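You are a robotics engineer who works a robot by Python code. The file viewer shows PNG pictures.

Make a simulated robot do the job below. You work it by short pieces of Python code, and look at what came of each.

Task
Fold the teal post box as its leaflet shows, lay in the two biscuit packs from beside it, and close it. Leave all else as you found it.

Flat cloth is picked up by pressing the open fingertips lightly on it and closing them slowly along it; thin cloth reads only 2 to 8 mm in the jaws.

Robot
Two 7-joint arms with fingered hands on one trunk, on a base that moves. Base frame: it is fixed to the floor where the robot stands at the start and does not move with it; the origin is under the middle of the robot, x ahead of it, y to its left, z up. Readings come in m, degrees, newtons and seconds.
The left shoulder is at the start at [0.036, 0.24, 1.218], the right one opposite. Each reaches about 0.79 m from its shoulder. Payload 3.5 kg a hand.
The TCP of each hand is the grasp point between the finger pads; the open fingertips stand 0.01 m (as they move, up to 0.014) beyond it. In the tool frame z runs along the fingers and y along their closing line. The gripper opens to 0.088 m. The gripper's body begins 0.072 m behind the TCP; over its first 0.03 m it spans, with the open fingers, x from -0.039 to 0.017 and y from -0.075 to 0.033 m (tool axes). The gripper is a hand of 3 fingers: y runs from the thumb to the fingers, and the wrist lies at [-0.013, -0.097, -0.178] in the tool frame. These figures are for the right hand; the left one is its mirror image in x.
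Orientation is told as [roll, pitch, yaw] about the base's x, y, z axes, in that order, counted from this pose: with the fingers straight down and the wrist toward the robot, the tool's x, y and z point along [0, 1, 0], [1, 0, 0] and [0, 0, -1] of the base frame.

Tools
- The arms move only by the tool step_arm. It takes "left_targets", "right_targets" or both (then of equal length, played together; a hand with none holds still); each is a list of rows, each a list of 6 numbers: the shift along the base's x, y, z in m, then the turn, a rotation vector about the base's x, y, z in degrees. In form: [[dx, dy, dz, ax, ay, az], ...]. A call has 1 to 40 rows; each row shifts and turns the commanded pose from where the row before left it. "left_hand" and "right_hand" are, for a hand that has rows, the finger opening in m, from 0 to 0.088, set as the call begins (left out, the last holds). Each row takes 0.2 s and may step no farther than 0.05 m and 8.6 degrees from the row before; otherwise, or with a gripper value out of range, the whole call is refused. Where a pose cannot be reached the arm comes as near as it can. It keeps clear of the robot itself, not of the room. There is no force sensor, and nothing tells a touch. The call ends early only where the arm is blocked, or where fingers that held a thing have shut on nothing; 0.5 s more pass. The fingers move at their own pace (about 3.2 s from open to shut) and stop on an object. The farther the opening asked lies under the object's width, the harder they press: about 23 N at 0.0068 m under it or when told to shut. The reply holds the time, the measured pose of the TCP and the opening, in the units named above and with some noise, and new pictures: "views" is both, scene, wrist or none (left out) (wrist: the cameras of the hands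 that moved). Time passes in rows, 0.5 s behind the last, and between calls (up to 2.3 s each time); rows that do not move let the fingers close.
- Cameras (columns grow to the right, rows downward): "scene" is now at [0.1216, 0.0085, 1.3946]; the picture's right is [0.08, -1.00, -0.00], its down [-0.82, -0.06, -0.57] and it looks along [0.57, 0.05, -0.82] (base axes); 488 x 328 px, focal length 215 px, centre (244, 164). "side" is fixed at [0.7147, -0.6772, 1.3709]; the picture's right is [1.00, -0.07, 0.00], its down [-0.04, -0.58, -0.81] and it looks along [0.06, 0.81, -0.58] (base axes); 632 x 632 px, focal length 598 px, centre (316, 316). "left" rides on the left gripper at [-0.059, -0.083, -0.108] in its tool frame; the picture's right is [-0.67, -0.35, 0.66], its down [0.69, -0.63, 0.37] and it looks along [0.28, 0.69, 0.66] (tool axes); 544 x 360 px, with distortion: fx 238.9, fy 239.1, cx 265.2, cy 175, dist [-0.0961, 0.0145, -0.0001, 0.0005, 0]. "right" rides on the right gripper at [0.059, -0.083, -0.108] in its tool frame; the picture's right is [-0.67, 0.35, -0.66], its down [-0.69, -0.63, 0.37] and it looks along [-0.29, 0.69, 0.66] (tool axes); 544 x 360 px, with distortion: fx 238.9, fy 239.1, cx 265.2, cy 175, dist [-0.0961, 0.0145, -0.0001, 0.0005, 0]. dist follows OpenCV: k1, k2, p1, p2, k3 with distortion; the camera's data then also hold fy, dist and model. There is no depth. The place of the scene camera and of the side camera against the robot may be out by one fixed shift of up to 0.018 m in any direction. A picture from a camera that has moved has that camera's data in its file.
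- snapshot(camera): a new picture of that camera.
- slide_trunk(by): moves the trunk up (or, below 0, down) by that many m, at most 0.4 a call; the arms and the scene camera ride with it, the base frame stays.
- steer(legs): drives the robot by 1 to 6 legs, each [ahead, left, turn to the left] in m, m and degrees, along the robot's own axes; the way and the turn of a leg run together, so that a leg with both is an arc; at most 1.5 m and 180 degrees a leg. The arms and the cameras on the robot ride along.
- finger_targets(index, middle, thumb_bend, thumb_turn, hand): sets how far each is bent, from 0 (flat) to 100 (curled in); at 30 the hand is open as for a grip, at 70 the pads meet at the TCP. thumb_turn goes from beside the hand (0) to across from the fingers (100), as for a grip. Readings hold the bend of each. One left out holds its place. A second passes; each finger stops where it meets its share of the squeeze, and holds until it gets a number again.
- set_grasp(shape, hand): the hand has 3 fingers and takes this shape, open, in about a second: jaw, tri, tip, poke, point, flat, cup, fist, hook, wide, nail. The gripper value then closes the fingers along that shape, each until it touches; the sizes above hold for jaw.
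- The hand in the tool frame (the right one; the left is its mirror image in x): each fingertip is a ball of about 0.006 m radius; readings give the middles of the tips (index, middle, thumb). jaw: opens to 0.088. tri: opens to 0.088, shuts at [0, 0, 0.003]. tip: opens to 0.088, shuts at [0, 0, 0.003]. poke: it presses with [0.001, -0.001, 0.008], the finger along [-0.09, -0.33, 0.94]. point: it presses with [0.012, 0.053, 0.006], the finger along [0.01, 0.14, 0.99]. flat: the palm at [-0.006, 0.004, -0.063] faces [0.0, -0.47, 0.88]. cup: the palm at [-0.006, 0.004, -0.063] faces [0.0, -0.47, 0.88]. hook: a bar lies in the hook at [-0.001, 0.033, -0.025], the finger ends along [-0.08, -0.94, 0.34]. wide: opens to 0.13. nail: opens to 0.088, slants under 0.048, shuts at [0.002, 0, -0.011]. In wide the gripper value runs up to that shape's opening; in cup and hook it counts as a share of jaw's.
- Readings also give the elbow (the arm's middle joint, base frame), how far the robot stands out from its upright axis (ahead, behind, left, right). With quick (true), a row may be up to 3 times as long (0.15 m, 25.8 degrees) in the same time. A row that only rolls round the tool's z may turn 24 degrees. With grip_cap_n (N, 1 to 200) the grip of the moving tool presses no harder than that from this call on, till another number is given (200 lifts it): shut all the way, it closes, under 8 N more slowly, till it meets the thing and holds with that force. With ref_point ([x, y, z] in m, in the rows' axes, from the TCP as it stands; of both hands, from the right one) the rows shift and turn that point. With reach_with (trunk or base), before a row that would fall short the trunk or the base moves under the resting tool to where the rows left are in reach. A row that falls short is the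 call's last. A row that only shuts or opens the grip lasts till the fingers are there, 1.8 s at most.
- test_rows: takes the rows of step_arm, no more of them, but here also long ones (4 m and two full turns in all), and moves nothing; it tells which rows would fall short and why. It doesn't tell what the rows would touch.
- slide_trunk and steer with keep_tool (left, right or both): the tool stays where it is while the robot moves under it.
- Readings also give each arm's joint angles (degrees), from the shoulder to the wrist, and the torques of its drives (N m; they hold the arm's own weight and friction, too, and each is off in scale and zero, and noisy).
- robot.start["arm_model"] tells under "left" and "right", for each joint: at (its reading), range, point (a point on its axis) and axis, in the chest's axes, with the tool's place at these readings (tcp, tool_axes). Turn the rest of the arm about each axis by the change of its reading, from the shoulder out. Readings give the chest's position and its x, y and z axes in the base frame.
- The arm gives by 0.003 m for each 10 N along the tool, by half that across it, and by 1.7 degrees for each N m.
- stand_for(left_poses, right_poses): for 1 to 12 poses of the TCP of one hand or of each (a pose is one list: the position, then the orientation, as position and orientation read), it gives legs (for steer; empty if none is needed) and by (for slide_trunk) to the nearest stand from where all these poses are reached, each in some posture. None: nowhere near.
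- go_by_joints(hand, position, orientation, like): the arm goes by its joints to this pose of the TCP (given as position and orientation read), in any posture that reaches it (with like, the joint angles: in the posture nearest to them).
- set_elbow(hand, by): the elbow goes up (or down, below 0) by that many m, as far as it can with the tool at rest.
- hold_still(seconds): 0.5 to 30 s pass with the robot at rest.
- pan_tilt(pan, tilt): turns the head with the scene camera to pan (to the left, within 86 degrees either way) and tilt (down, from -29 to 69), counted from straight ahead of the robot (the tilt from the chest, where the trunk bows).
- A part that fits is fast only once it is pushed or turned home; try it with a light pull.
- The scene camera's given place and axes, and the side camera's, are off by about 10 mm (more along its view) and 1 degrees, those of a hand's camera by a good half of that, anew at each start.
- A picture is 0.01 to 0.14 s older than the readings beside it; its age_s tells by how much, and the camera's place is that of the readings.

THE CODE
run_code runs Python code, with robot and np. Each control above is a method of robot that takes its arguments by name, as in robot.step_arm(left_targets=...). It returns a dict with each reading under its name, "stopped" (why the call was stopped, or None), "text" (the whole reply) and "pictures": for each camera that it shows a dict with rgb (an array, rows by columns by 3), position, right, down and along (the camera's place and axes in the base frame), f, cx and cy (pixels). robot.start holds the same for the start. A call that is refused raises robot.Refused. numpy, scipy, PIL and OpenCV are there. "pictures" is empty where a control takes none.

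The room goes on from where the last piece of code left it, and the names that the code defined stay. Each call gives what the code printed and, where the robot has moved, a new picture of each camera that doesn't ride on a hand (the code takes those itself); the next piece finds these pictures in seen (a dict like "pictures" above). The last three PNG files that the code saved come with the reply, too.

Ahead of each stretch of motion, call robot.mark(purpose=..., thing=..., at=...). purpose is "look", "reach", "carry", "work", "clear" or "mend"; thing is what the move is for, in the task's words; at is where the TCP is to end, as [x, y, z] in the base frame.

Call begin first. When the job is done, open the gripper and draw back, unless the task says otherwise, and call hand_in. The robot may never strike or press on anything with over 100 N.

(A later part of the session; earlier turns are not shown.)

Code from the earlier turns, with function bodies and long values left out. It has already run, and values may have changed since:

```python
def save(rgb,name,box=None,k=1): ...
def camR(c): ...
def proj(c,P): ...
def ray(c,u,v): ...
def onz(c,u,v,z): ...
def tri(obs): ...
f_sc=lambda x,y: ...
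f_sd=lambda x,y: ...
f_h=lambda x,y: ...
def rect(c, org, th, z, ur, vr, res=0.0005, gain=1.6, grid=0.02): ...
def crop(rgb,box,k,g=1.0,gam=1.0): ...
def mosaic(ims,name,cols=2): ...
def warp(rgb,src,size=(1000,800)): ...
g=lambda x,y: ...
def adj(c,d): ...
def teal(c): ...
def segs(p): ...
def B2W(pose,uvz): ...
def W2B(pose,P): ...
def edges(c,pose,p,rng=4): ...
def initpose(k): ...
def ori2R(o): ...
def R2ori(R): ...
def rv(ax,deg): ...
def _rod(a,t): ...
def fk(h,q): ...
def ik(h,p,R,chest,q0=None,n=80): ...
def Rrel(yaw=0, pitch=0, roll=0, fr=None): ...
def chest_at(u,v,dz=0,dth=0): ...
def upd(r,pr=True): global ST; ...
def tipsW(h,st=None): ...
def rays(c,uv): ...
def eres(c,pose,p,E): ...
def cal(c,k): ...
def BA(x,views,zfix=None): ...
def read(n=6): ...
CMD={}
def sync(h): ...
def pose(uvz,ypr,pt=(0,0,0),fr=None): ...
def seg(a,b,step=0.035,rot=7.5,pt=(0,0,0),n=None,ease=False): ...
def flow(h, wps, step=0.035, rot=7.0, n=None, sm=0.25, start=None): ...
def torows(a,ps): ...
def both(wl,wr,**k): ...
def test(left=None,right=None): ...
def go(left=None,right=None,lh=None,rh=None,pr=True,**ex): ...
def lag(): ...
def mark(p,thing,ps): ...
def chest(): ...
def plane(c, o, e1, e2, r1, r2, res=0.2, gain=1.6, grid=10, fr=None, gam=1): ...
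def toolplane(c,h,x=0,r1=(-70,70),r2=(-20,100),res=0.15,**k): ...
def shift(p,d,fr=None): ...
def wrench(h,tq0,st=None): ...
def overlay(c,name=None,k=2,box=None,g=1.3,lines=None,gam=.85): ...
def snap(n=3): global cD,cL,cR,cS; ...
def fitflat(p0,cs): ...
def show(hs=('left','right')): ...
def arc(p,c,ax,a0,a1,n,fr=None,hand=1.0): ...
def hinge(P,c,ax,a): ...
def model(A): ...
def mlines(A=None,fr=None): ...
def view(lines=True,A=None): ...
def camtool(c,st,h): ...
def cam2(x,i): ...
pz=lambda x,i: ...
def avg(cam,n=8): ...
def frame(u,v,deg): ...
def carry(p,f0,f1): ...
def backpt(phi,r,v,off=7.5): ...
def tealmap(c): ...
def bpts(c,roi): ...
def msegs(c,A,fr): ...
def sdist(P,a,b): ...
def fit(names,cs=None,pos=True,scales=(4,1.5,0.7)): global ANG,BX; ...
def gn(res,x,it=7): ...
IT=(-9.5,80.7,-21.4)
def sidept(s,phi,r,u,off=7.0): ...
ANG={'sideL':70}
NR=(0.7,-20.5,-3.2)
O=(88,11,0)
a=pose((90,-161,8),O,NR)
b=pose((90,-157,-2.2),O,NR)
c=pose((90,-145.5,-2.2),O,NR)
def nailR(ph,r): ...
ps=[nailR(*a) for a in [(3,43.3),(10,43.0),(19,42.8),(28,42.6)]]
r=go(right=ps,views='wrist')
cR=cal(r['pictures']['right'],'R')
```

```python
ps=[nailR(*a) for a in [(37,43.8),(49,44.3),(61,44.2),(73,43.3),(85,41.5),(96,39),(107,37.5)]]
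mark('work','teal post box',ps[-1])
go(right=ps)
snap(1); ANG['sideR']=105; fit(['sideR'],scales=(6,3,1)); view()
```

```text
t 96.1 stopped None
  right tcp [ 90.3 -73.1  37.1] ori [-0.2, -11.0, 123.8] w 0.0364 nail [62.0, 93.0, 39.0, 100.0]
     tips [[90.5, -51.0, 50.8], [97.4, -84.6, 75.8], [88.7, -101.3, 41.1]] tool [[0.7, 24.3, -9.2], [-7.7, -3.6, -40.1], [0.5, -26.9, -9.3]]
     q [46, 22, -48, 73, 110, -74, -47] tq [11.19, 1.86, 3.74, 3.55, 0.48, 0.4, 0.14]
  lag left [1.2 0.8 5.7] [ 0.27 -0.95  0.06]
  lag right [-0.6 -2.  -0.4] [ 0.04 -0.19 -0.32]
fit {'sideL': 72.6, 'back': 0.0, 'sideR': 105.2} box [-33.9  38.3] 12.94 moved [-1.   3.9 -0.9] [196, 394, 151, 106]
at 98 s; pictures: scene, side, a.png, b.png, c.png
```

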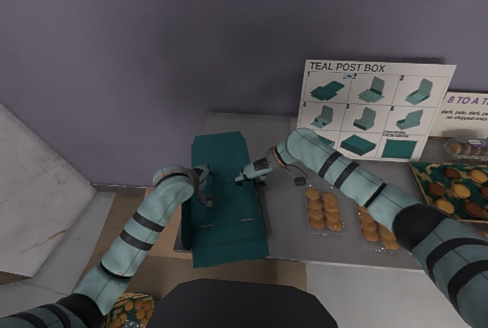

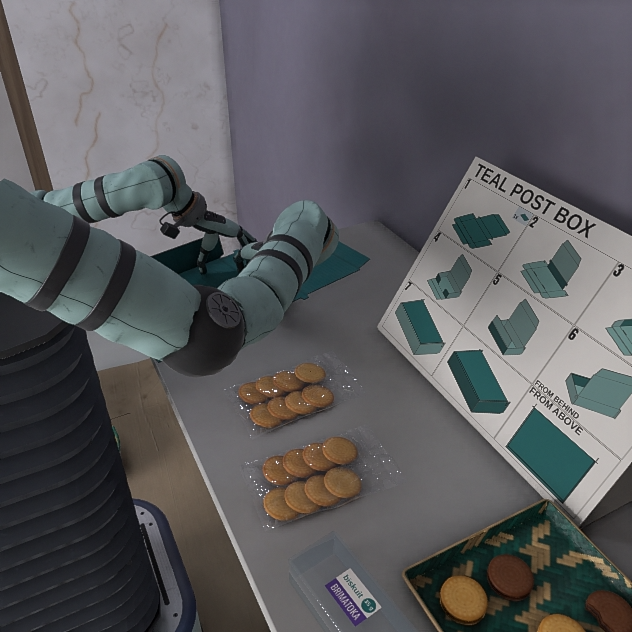

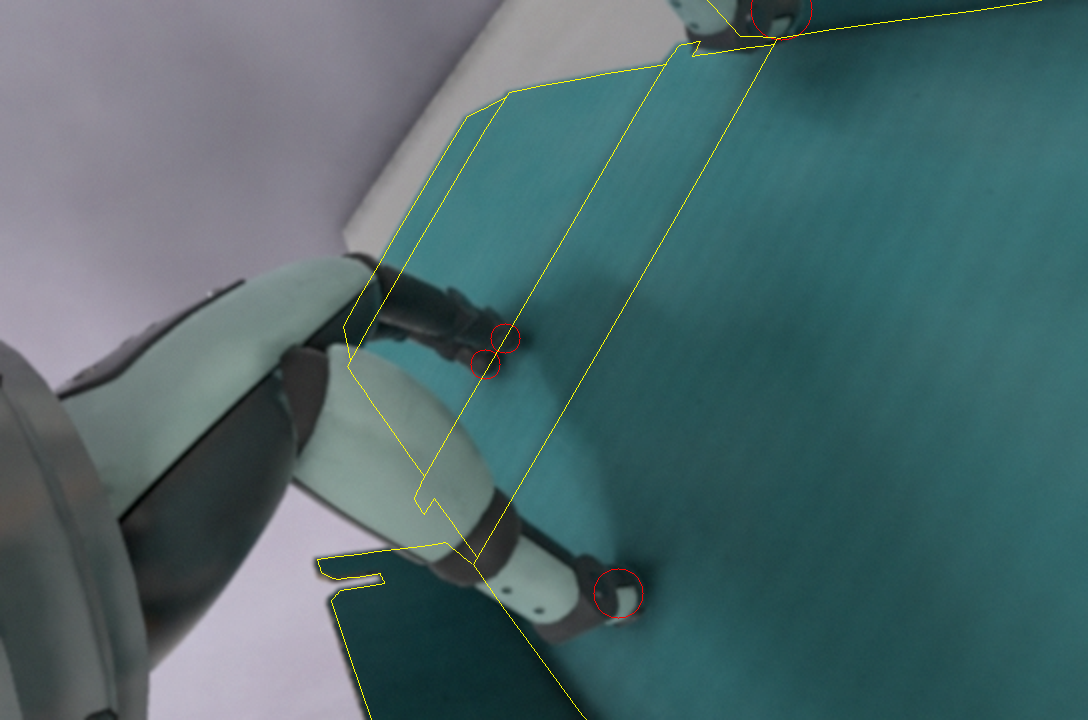

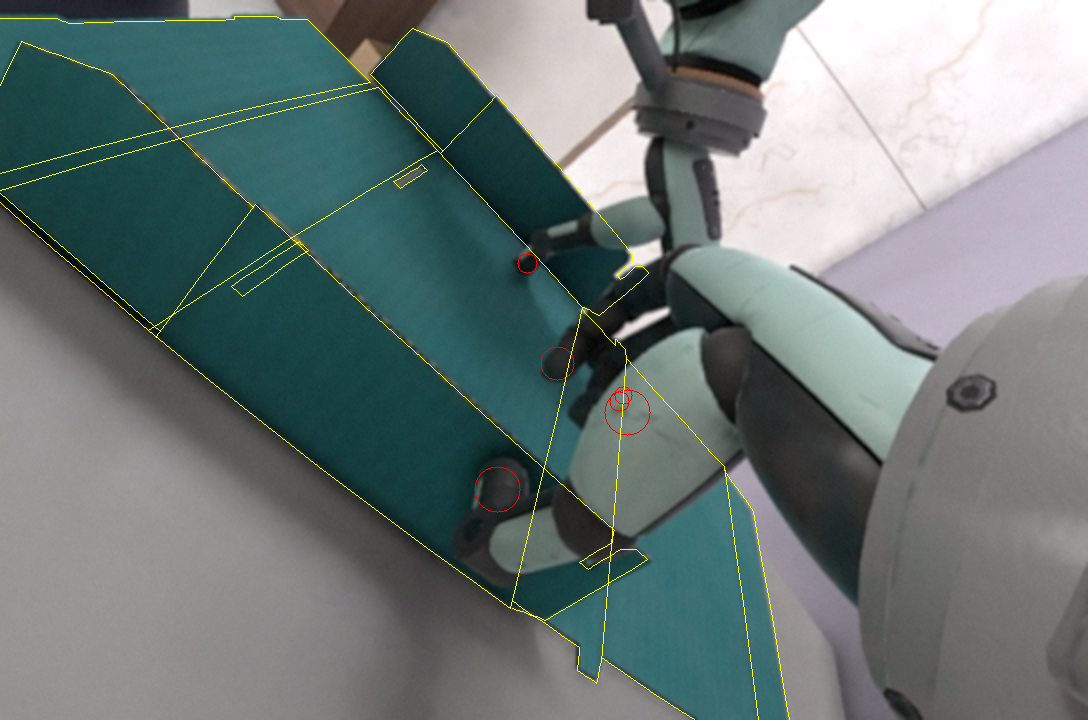

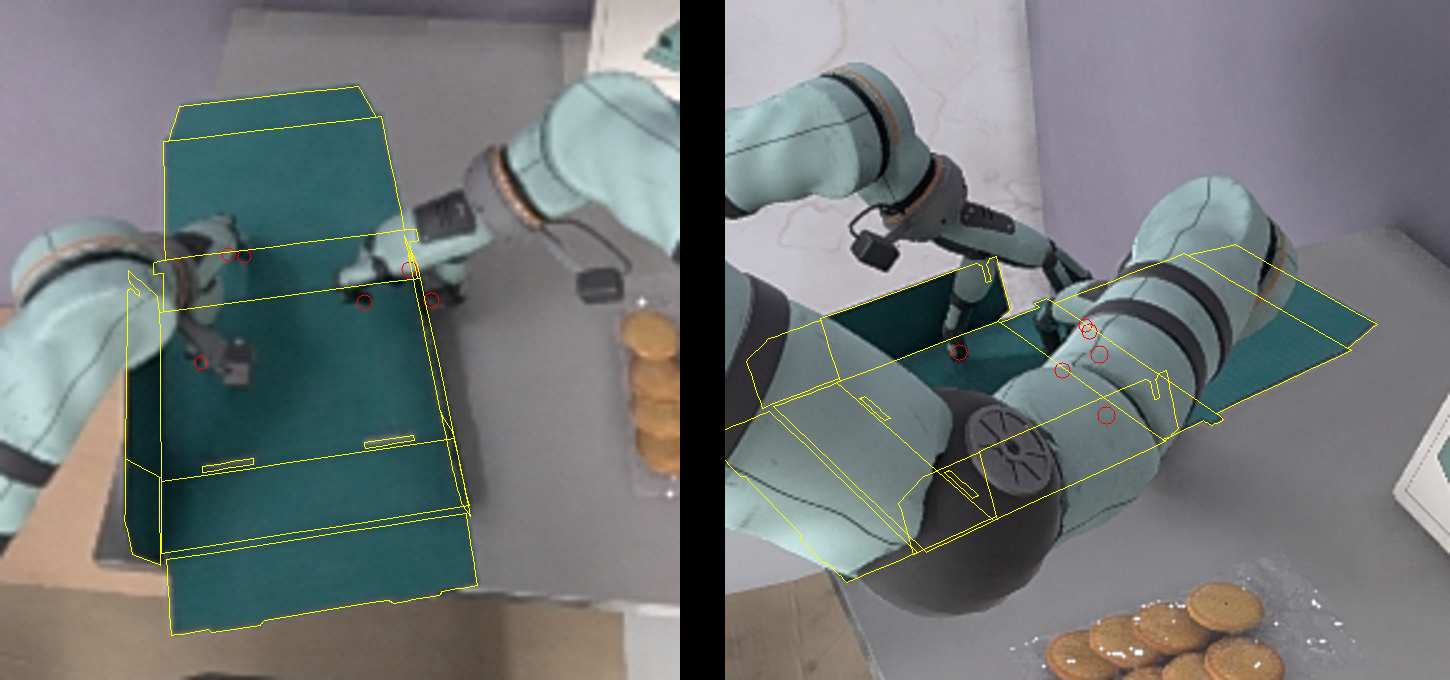

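```python
ps=[nailR(*a) for a in [(114,37),(124,36.5),(133,36),(138,36)]]
mark('work','teal post box',ps[-1])
go(right=ps)
snap(1); ANG['sideR']=133; fit(['sideR'],scales=(4,1)); overlay(cR,'a.png',2,None,1.6,mlines(),.7)
```

```text
t 99.9 stopped None
  right tcp [ 93.4 -58.7  26.9] ori [-0.3, -10.9, 123.2] w 0.0371 nail [62.0, 93.0, 41.0, 100.0]
     tips [[93.4, -36.6, 40.5], [100.5, -70.1, 65.6], [91.9, -85.9, 34.6]] tool [[0.7, 24.3, -9.2], [-7.7, -3.6, -40.1], [0.5, -25.3, -12.7]]
     q [46, 20, -49, 72, 107, -72, -47] tq [9.09, -2.35, 1.5, 3.18, 0.61, 0.52, 0.13]
  lag left [ 1.7 -1.   5.9] [ 0.21 -0.64 -0.24]
  lag right [ 2.7 -2.9  0.7] [-0.04 -0.31 -0.09]
fit {'sideL': 72.6, 'back': 0.0, 'sideR': 135.3} box [-33.   37.8] 12.96 moved [ 0.8 -0.6  0. ] [204, 350, 168, 113]
at 102 s; pictures: scene, side, a.png
```

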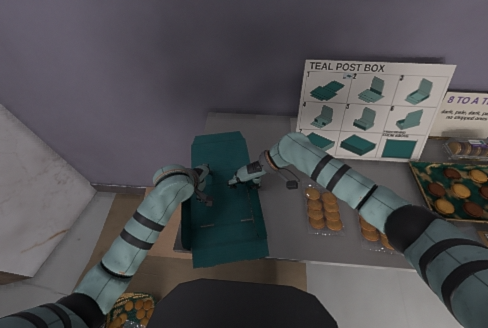

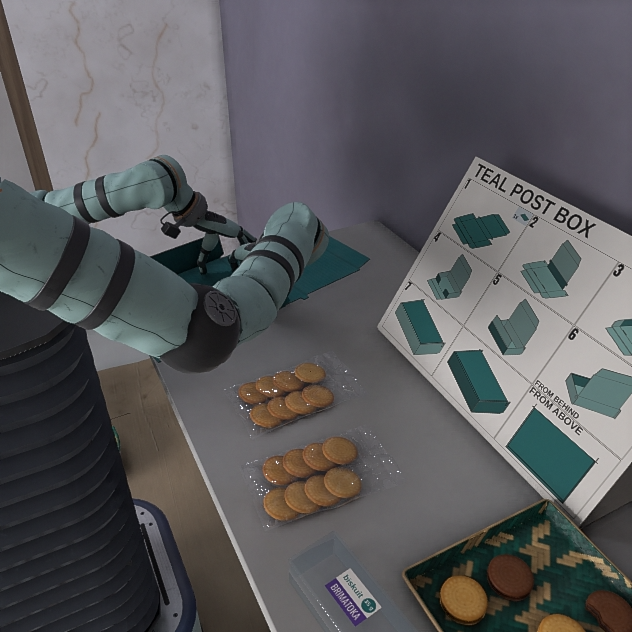

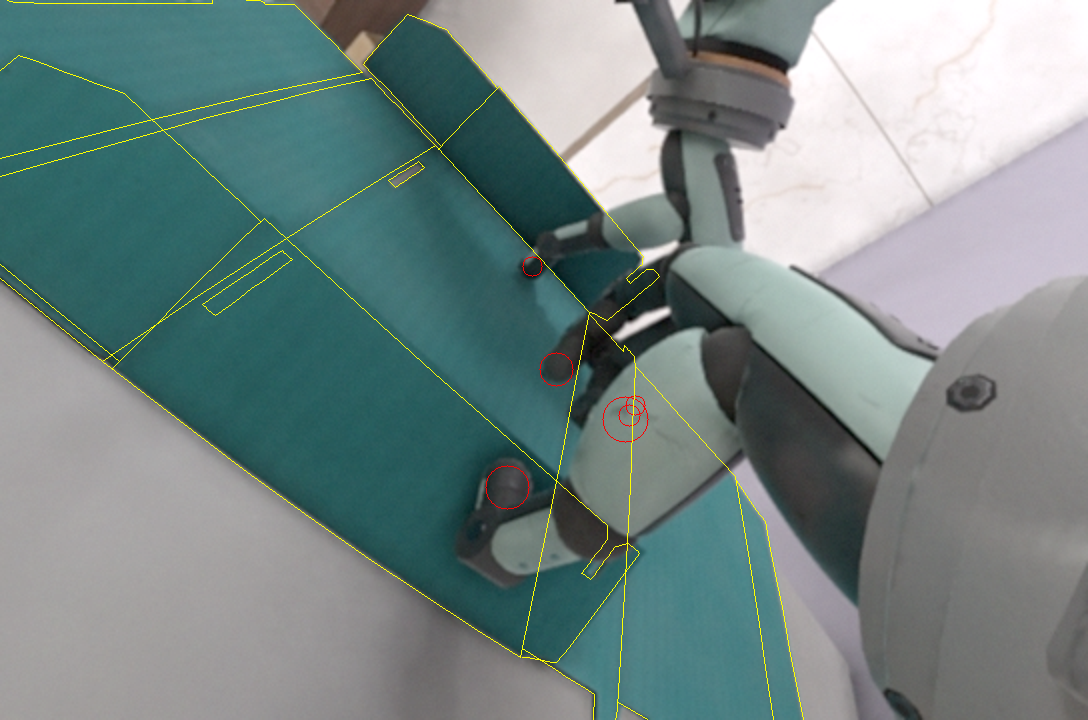

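```python
TH=(0,-50,1)
def earpt(s,eps,sd=42,r=24,off=7.5,sig=None):
    sig=np.radians(72+13*np.cos(np.radians(eps))*min(1,max(eps,0)/63) if sig is None else sig); e=np.radians(eps)
    rh=np.array([0,s*np.cos(sig),np.sin(sig)]); n=np.array([0,-s*np.sin(sig),np.cos(sig)]); u=np.array([1.,0,0])
    return np.array([2,105*s,0.8])+r*rh+sd*(-np.cos(e)*u+np.sin(e)*n)-off*(np.sin(e)*u+np.cos(e)*n)
st=pose(earpt(-1,0,off=16),(70,32,0),TH)
ps=flow('right',[nailR(118,38),nailR(95,42),nailR(72,47),pose((80,-140,56),(86,16,0),NR)],n=5)
ps2=flow('right',[pose((20,-150,42),(76,28,0),TH),st],n=9,start=ps[-1])
W=[pose(earpt(-1,e),(y,32,0),TH) for e,y in [(10,68),(35,60),(60,50),(85,40),(105,32),(120,27),(134,24)]]
ps3=flow('right',W,step=0.016,start=st); test(right=ps+ps2+ps3)
mark('clear','teal post box',ps[-1]); go(right=ps,pr=False)
mark('work','teal post box',ps3[-1]); go(right=ps2+ps3,rh=0.088)
snap(1); ANG.update(sideR=65,earR=130); fit(['sideR','earR'],scales=(8,3,1)); view()
```

```text
24 rows: every row is in reach
right fingertips at the last pose, as now bent (base frame): [[0.647, 0.154, 0.886], [0.635, 0.116, 0.897], [0.625, 0.119, 0.861]]
t 110.3 stopped None
  right tcp [ 63.5 -66.   65.2] ori [0.2, -32.0, 59.2] w 0.078 nail [31.0, 93.0, 38.0, 97.0]
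     tips [[101.5, -48.3, 89.5], [44.5, -83.0, 97.3], [28.8, -81.2, 39.3]] tool [[0.8, 48.4, 1.6], [-7.7, -3.6, -40.1], [0.2, -45.9, 1.9]]
     q [0, 5, -31, 111, 22, -42, 2] tq [4.32, -2.65, 0.48, 5.07, 0.12, 0.4, 0.14]
  lag left [ 1.4 -1.   6.8] [ 0.21 -0.64 -0.04]
  lag right [-0.8  1.2 -0.4] [0.14 0.1  0.06]
fit {'sideL': 72.6, 'back': 0.0, 'sideR': 69.5, 'earR': 132.3} box [-32.   37.1] 13.15 moved [ 0.8 -0.9  0.2] [228, 289, 158, 219]
at 112 s; pictures: scene, side, a.png, b.png, c.png
```

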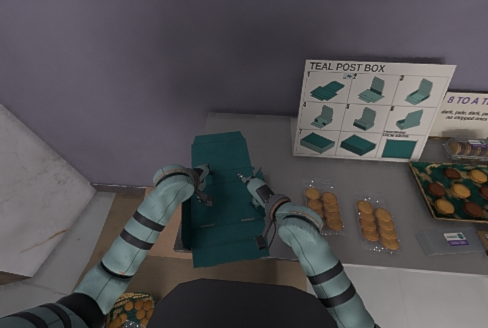

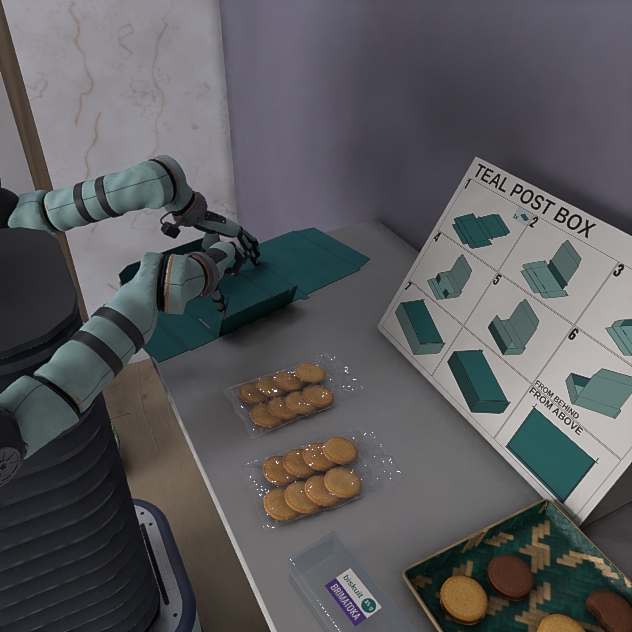

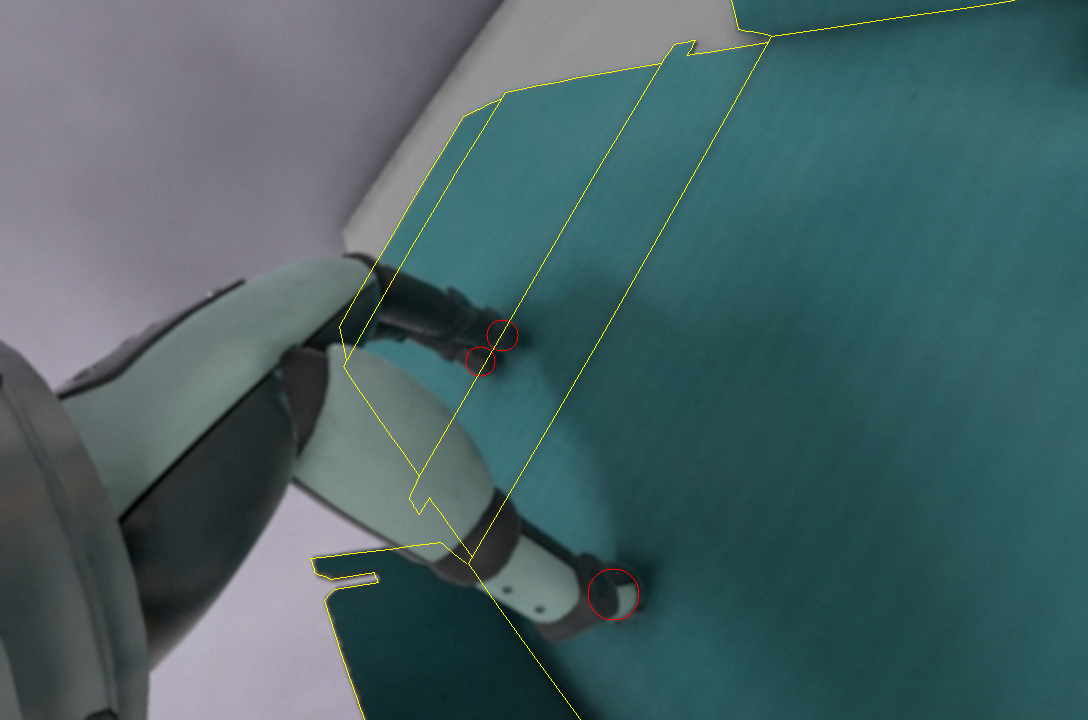

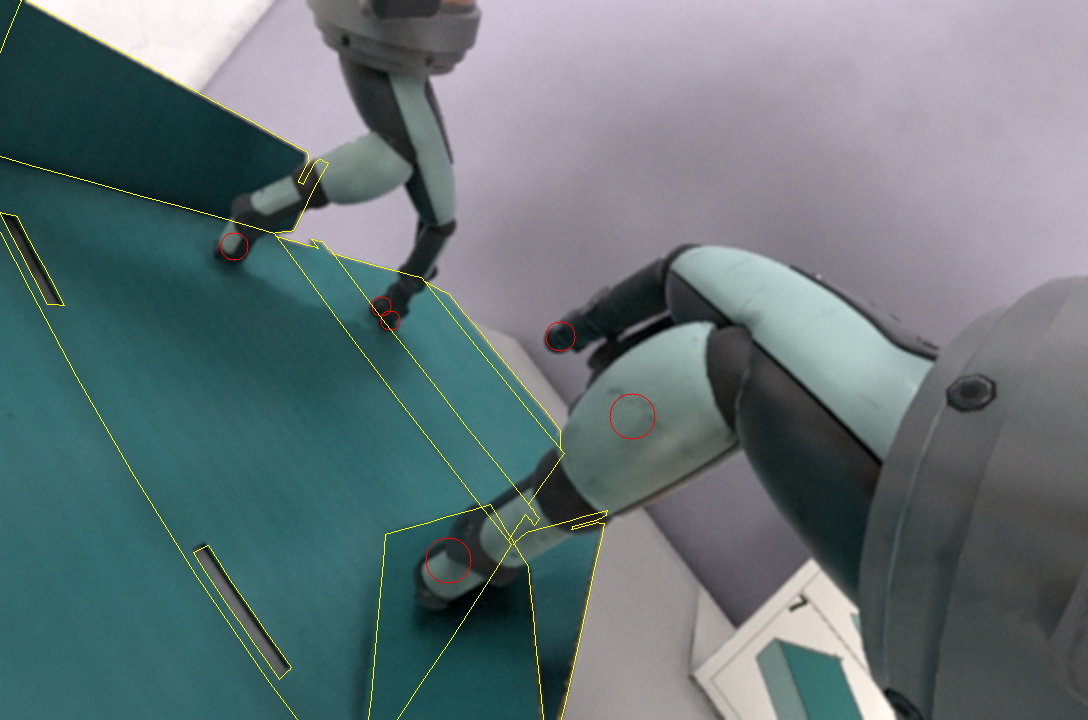

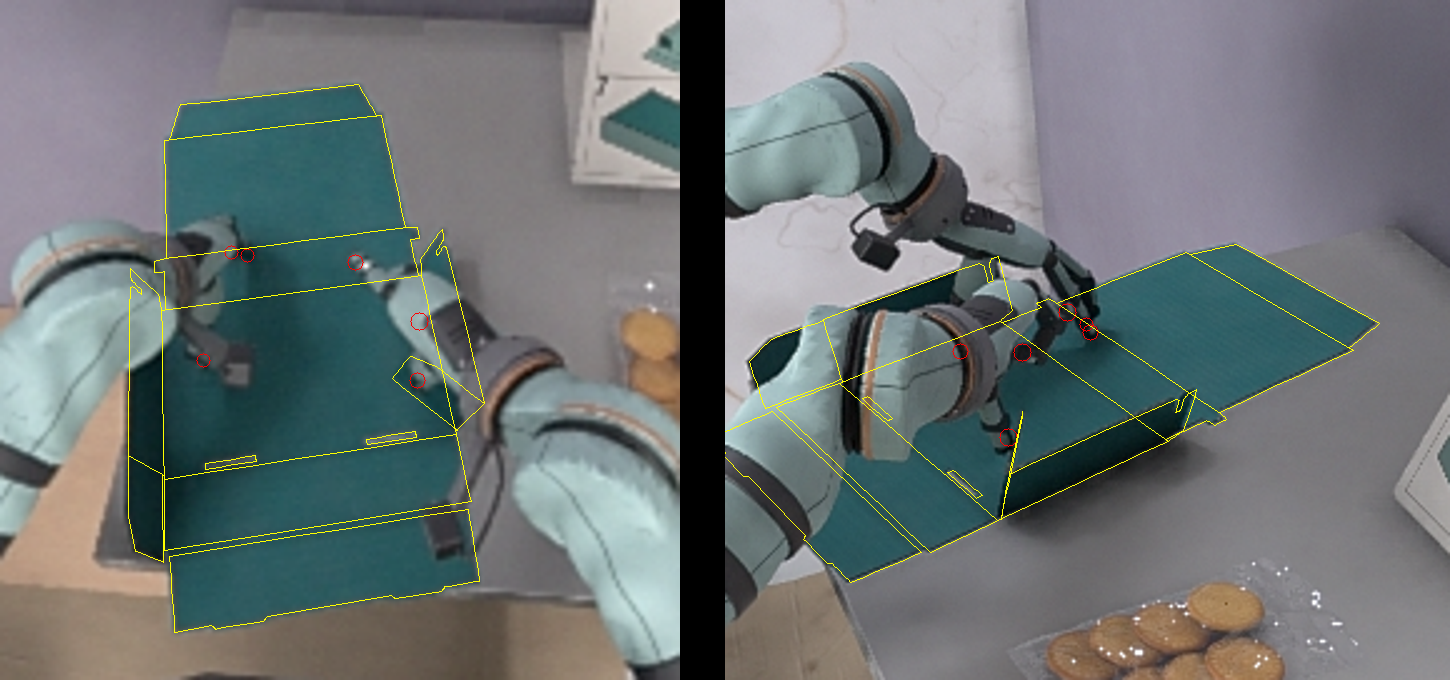

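```python
FR=(-1.5,49.5,2.4); FL=(1.7,49.7,2.6)
hR=pose((72,-43,8.6),(70,-18,0),FR)
W=[pose(earpt(-1,108),(28,32,0),TH),pose(earpt(-1,80,r=28),(34,30,0),TH),pose((-22,-84,72),(42,24,0),TH),pose((22,-125,78),(60,0,0),TH),shift(hR,(0,0,32))]
ps=flow('right',W,step=0.03); test(right=ps)
mark('reach','teal post box',hR); go(right=ps,pr=False)
upd(robot.set_grasp(shape='jaw',hand='right'),False)
go(right=seg(CMD['right'],shift(hR,(0,0,-4.5)),n=5,ease=True))
snap(1); ANG.update(sideR=72,earR=70); fit(['sideR','earR'],scales=(8,3,1)); view()
```

```text
13 rows: every row is in reach
right fingertips at the last pose, as now bent (base frame): [[0.633, 0.164, 0.841], [0.65, 0.132, 0.896], [0.658, 0.073, 0.872]]
t 120.8 stopped None
  right tcp [ 55.2 -86.1  26. ] ori [-0.4, 16.7, 105.0] w 0.0798 jaw [31.0, 32.0, 35.0, 97.0]
     tips [[67.0, -42.6, 9.1], [79.8, -47.8, 9.8], [37.6, -132.4, 39.5]] tool [[4.2, 47.9, 3.2], [-9.6, 47.3, 2.8], [0.4, -51.3, 1.3]]
     q [46, 21, -54, 89, 79, -90, 5] tq [5.16, 2.56, 0.32, 0.18, -0.08, -0.68, 0.09]
  lag left [ 2.3 -0.2  6.6] [ 0.11 -0.62 -0.05]
  lag right [ 0.5 -0.   4.3] [ 1.24 -0.54 -0.31]
fit {'sideL': 72.6, 'back': 0.0, 'sideR': 73.0, 'earR': 78.7} box [-33.9  37.5] 12.95 moved [-1.8  0.8 -0.2] [212, 438, 166, 124]
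at 123 s; pictures: scene, side, a.png, b.png, c.png
```

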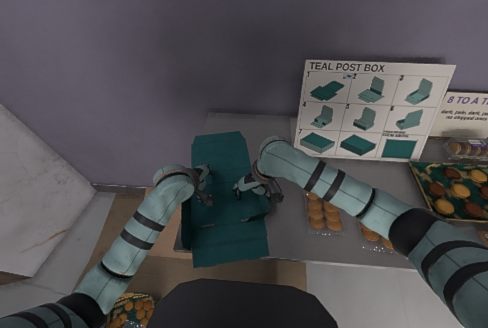

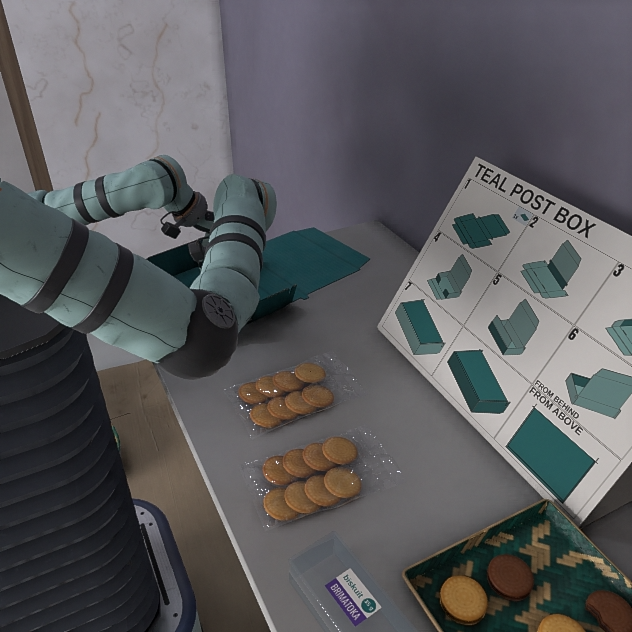

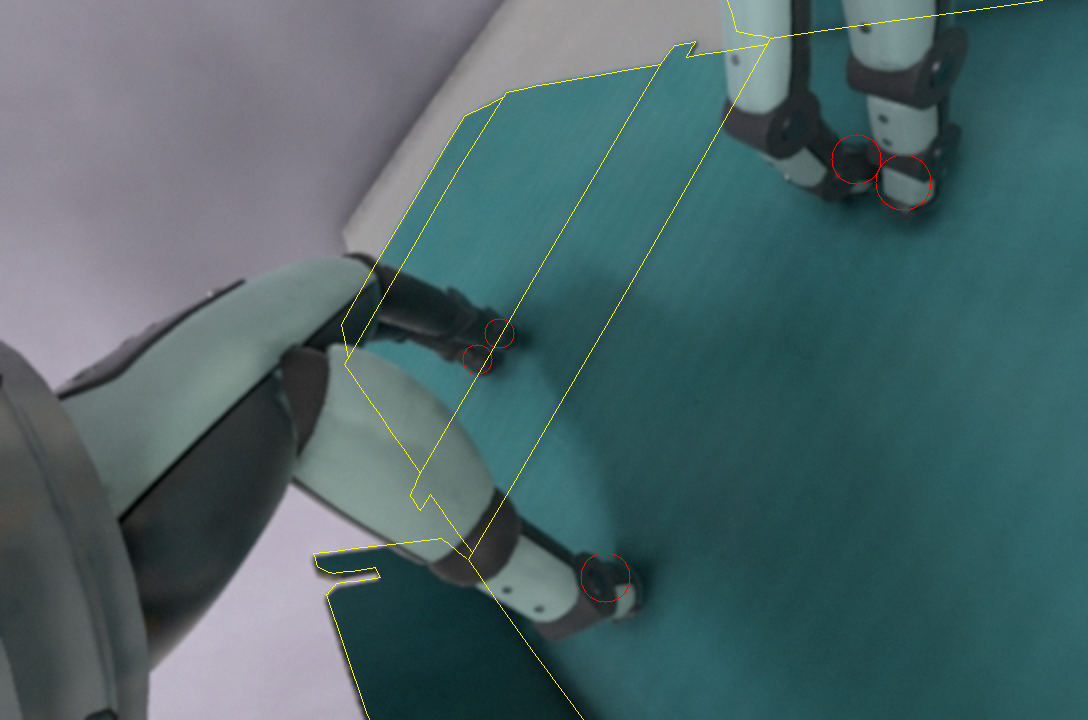

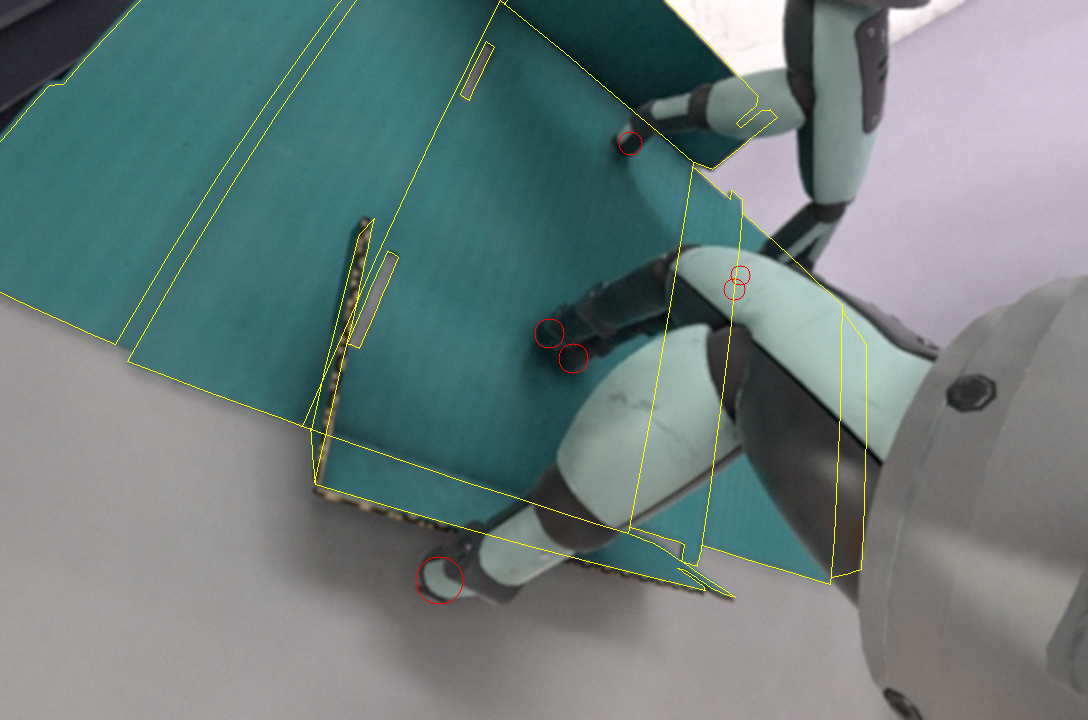

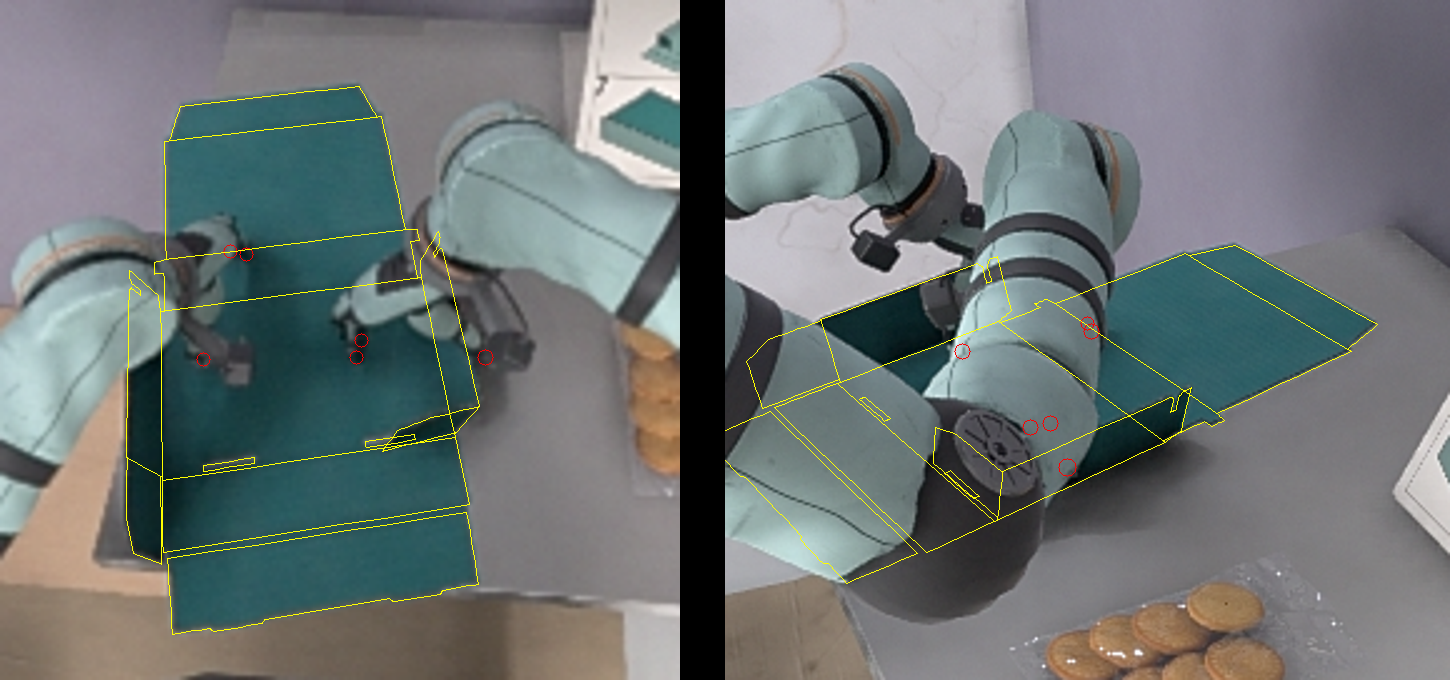

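```python
def earp(s,e,**k): return earpt(s,e,sig=72+7*np.cos(np.radians(e))*min(1,max(e,0)/55),**k)
st=pose(earp(1,0,off=16),(-70,32,0),TH)
ps=flow('left',[shift(CMD['left'],(-3,0,35)),shift(CMD['left'],(-18,6,72)),pose((5,140,72),(-55,18,0),TH),pose((-32,140,45),(-68,30,0),TH),st],step=0.032)
W=[pose(earp(1,e),(-y,32,0),TH) for e,y in [(10,68),(35,60),(60,50),(85,40),(105,32),(120,27),(133,24)]]
ps3=flow('left',W,step=0.016,start=st); test(left=ps+ps3)
mark('work','teal post box',ps3[-1]); go(left=ps+ps3,right=[shift(CMD['right'],(0,0,-1.5))])
snap(1); ANG.update(sideL=69,earL=130,back=35); fit(['sideL','earL','back','lid'],scales=(10,3,1)); view()
```

```text
24 rows: every row is in reach
left fingertips at the last pose, as now bent (base frame): [[0.608, 0.251, 0.888], [0.605, 0.265, 0.887], [0.524, 0.239, 0.838]]
t 130.5 stopped None
  left tcp [63.5 63.8 61.6] ori [-0.1, -31.9, 11.1] w 0.08 jaw [30.0, 30.0, 38.0, 97.0]
     tips [[101.1, 41.8, 86.3], [107.6, 54.0, 85.0], [26.1, 80.1, 35.0]] tool [[-4.7, 49.8, 1.9], [9.1, 50.0, 3.5], [-0.4, -48.7, 1.0]]
     q [-22, -2, -16, 125, 12, -37, 0] tq [0.73, -1.48, -0.64, 5.44, 0.0, 0.55, -0.06]
  right tcp [ 60.1 -83.   25.3] ori [-0.5, 15.8, 105.0] w 0.0809 jaw [31.0, 30.0, 36.0, 97.0]
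     tips [[71.8, -39.1, 9.1], [85.4, -41.8, 9.0], [43.7, -128.5, 38.1]] tool [[4.2, 47.9, 3.2], [-9.5, 50.1, 2.8], [-0.4, -50.0, 0.9]]
     q [45, 21, -54, 89, 79, -89, 5] tq [4.11, 5.05, -1.16, -2.04, -0.45, -2.28, 0.12]
  lag left [ 0.2 -0.4 -2.5] [-0.06  0.11 -0.19]
  lag right [2.3 4.2 5.1] [ 2.12 -0.75 -0.29]
fit {'sideL': 56.2, 'back': 2.2, 'sideR': 73.0, 'earR': 78.7, 'earL': 118.7, 'lid': 1.7} box [-32.   37.5] 13.07 moved [ 1.9 -0.4  0.1] [368, 423, 150, 103]
at 133 s; pictures: scene, side, a.png, b.png, c.png
```

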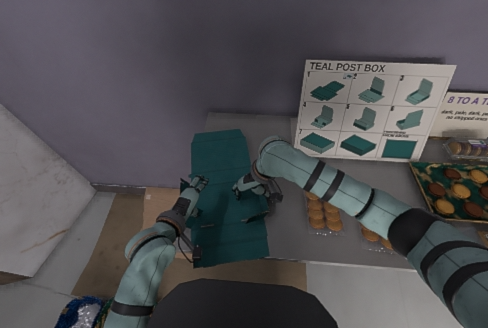

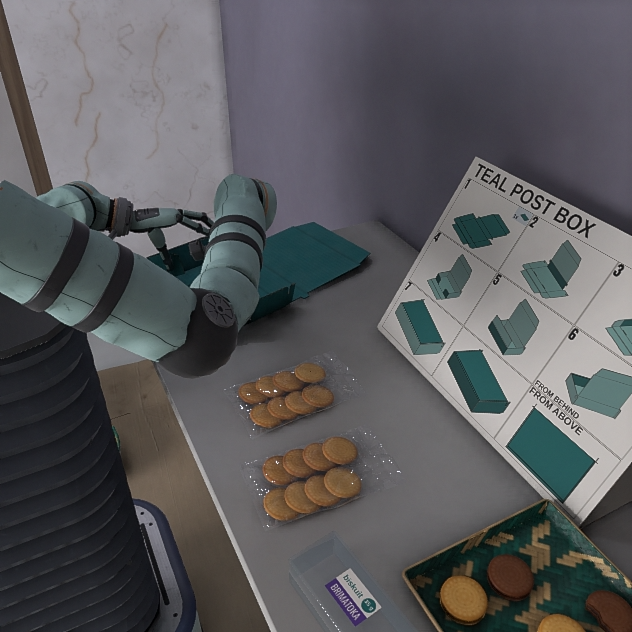

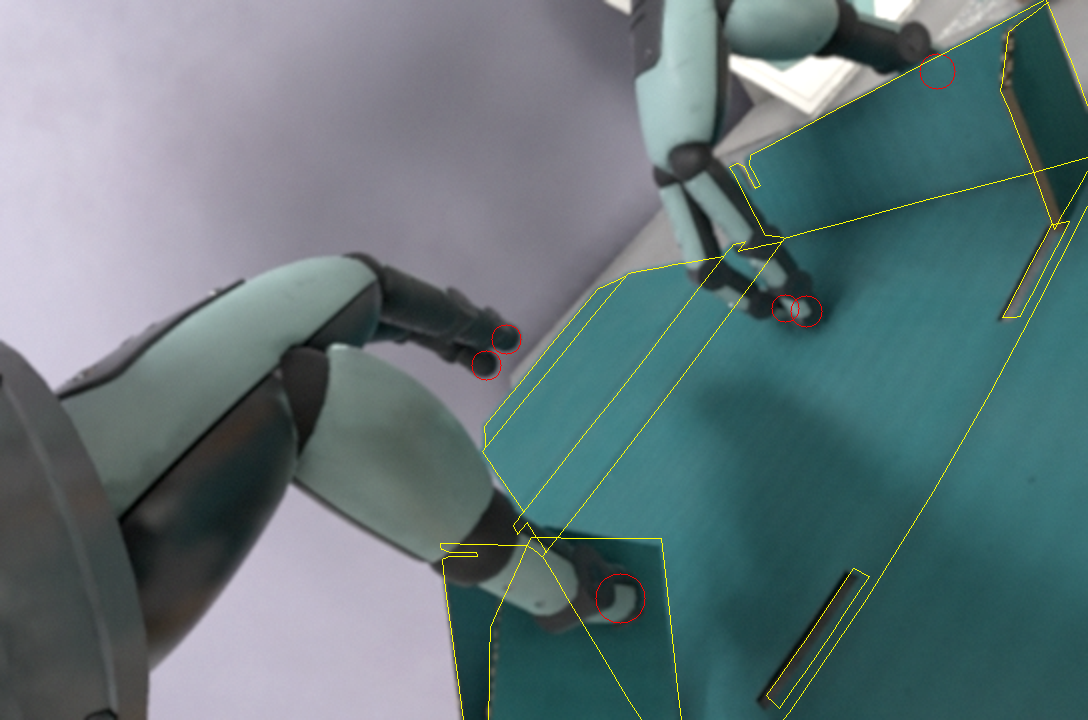

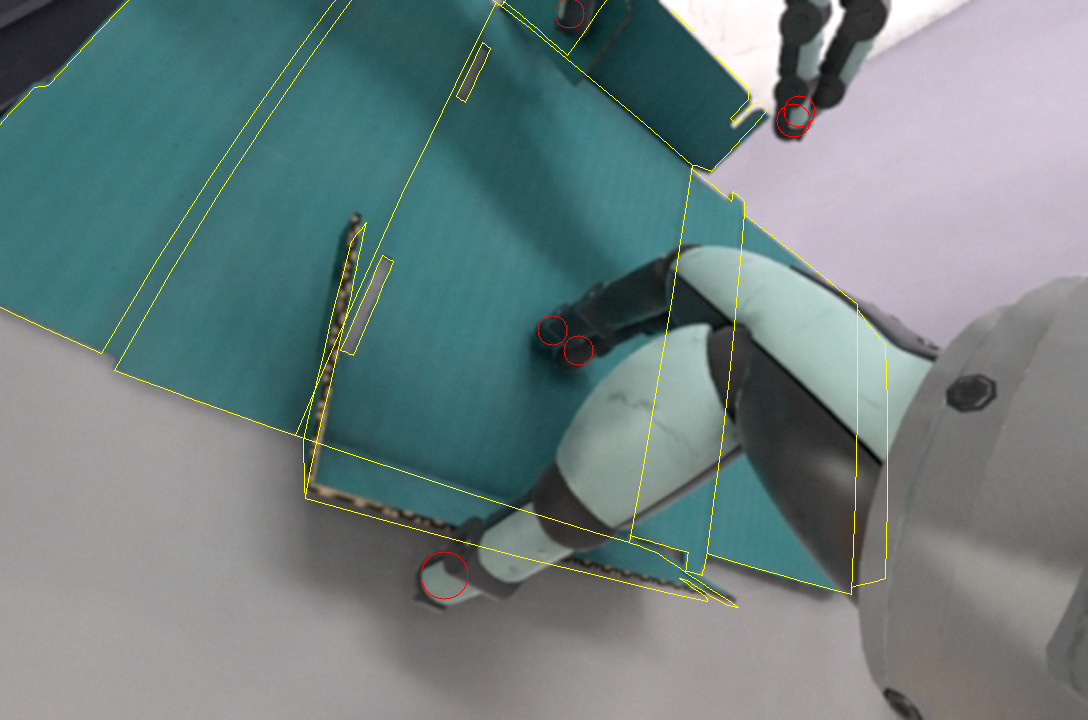

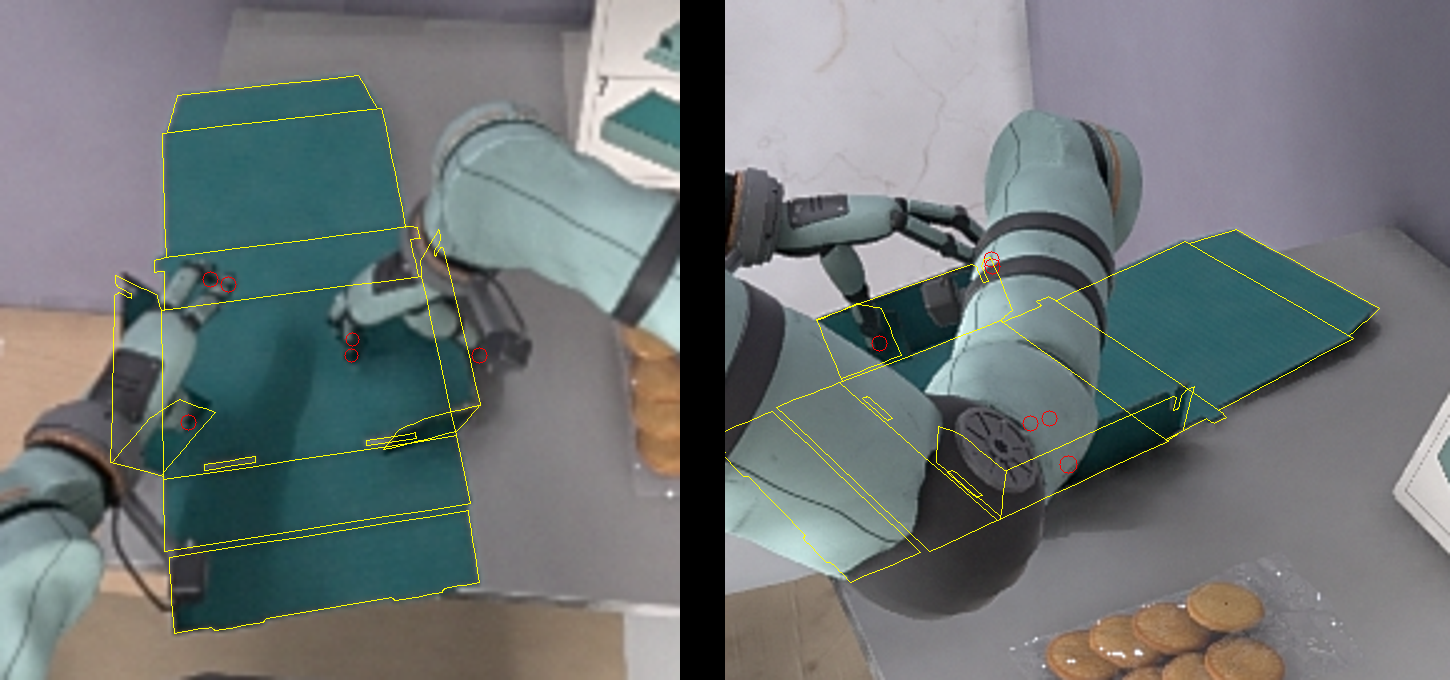

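```python
preL=pose((225,150,12),(-66,22,0),IT)
W=[pose(earp(1,108),(-28,32,0),TH),pose(earp(1,80,r=28),(-34,31,0),TH),pose((-22,90,78),(-42,29,0),TH),pose((25,175,70),(-55,25,0),TH),pose((110,250,5),(-63,22,0),TH),preL]
ps=flow('left',W,step=0.036); test(left=ps)
mark('reach','teal post box',preL); go(left=ps,pr=False)
upd(robot.finger_targets(index=0,middle=0,thumb_bend=65,thumb_turn=100,hand='left')); lag()
snap(1); ANG.update(sideL=62,earL=75); fit(['sideL','earL','back','lid','sideR'],scales=(10,3,1)); view()
```

```text
14 rows: every row is in reach
left fingertips at the last pose, as now bent (base frame): [[0.633, 0.426, 0.778], [0.641, 0.437, 0.776], [0.555, 0.478, 0.742]]
t 139.9 stopped None
  left tcp [206.2 213.3 -39.6] ori [0.1, -21.9, -30.5] w 0.0772 fingers [3.0, 1.0, 38.0, 100.0]
     tips [[224.8, 149.5, 3.5], [246.7, 147.5, 7.0], [202.1, 222.8, -46.7]] tool [[-9.1, 77.1, -15.5], [10.0, 88.4, -14.7], [0.1, -12.3, 2.7]]
     q [19, 41, -19, 61, 128, -58, -74] tq [8.95, 8.43, 3.51, 3.22, 0.45, 0.07, -0.02]
  right tcp [ 56.5 -85.7  27.3] ori [-0.4, 16.1, 105.1] w 0.0806 jaw [31.0, 30.0, 36.0, 97.0]
     tips [[68.2, -42.0, 10.9], [81.8, -44.9, 10.8], [40.2, -131.2, 40.3]] tool [[4.2, 47.9, 3.2], [-9.6, 49.8, 2.9], [-0.4, -50.0, 0.9]]
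     q [46, 21, -54, 89, 80, -90, 5] tq [5.0, 0.93, -0.52, -1.06, -0.56, -0.21, 0.12]
  lag left [ 0.1 -1.7 -1.5] [ 0.14 -0.01  0.18]
  lag right [1.5 1.  7.1] [ 1.84 -0.61 -0.22]
fit {'sideL': 64.2, 'back': 3.7, 'sideR': 78.0, 'earR': 78.7, 'earL': 79.6, 'lid': -0.0} box [-33.3  38.1] 12.85 moved [-1.1  0.9 -0.2] [79, 395, 171, 107]
at 142 s; pictures: scene, side, a.png, b.png, c.png
```

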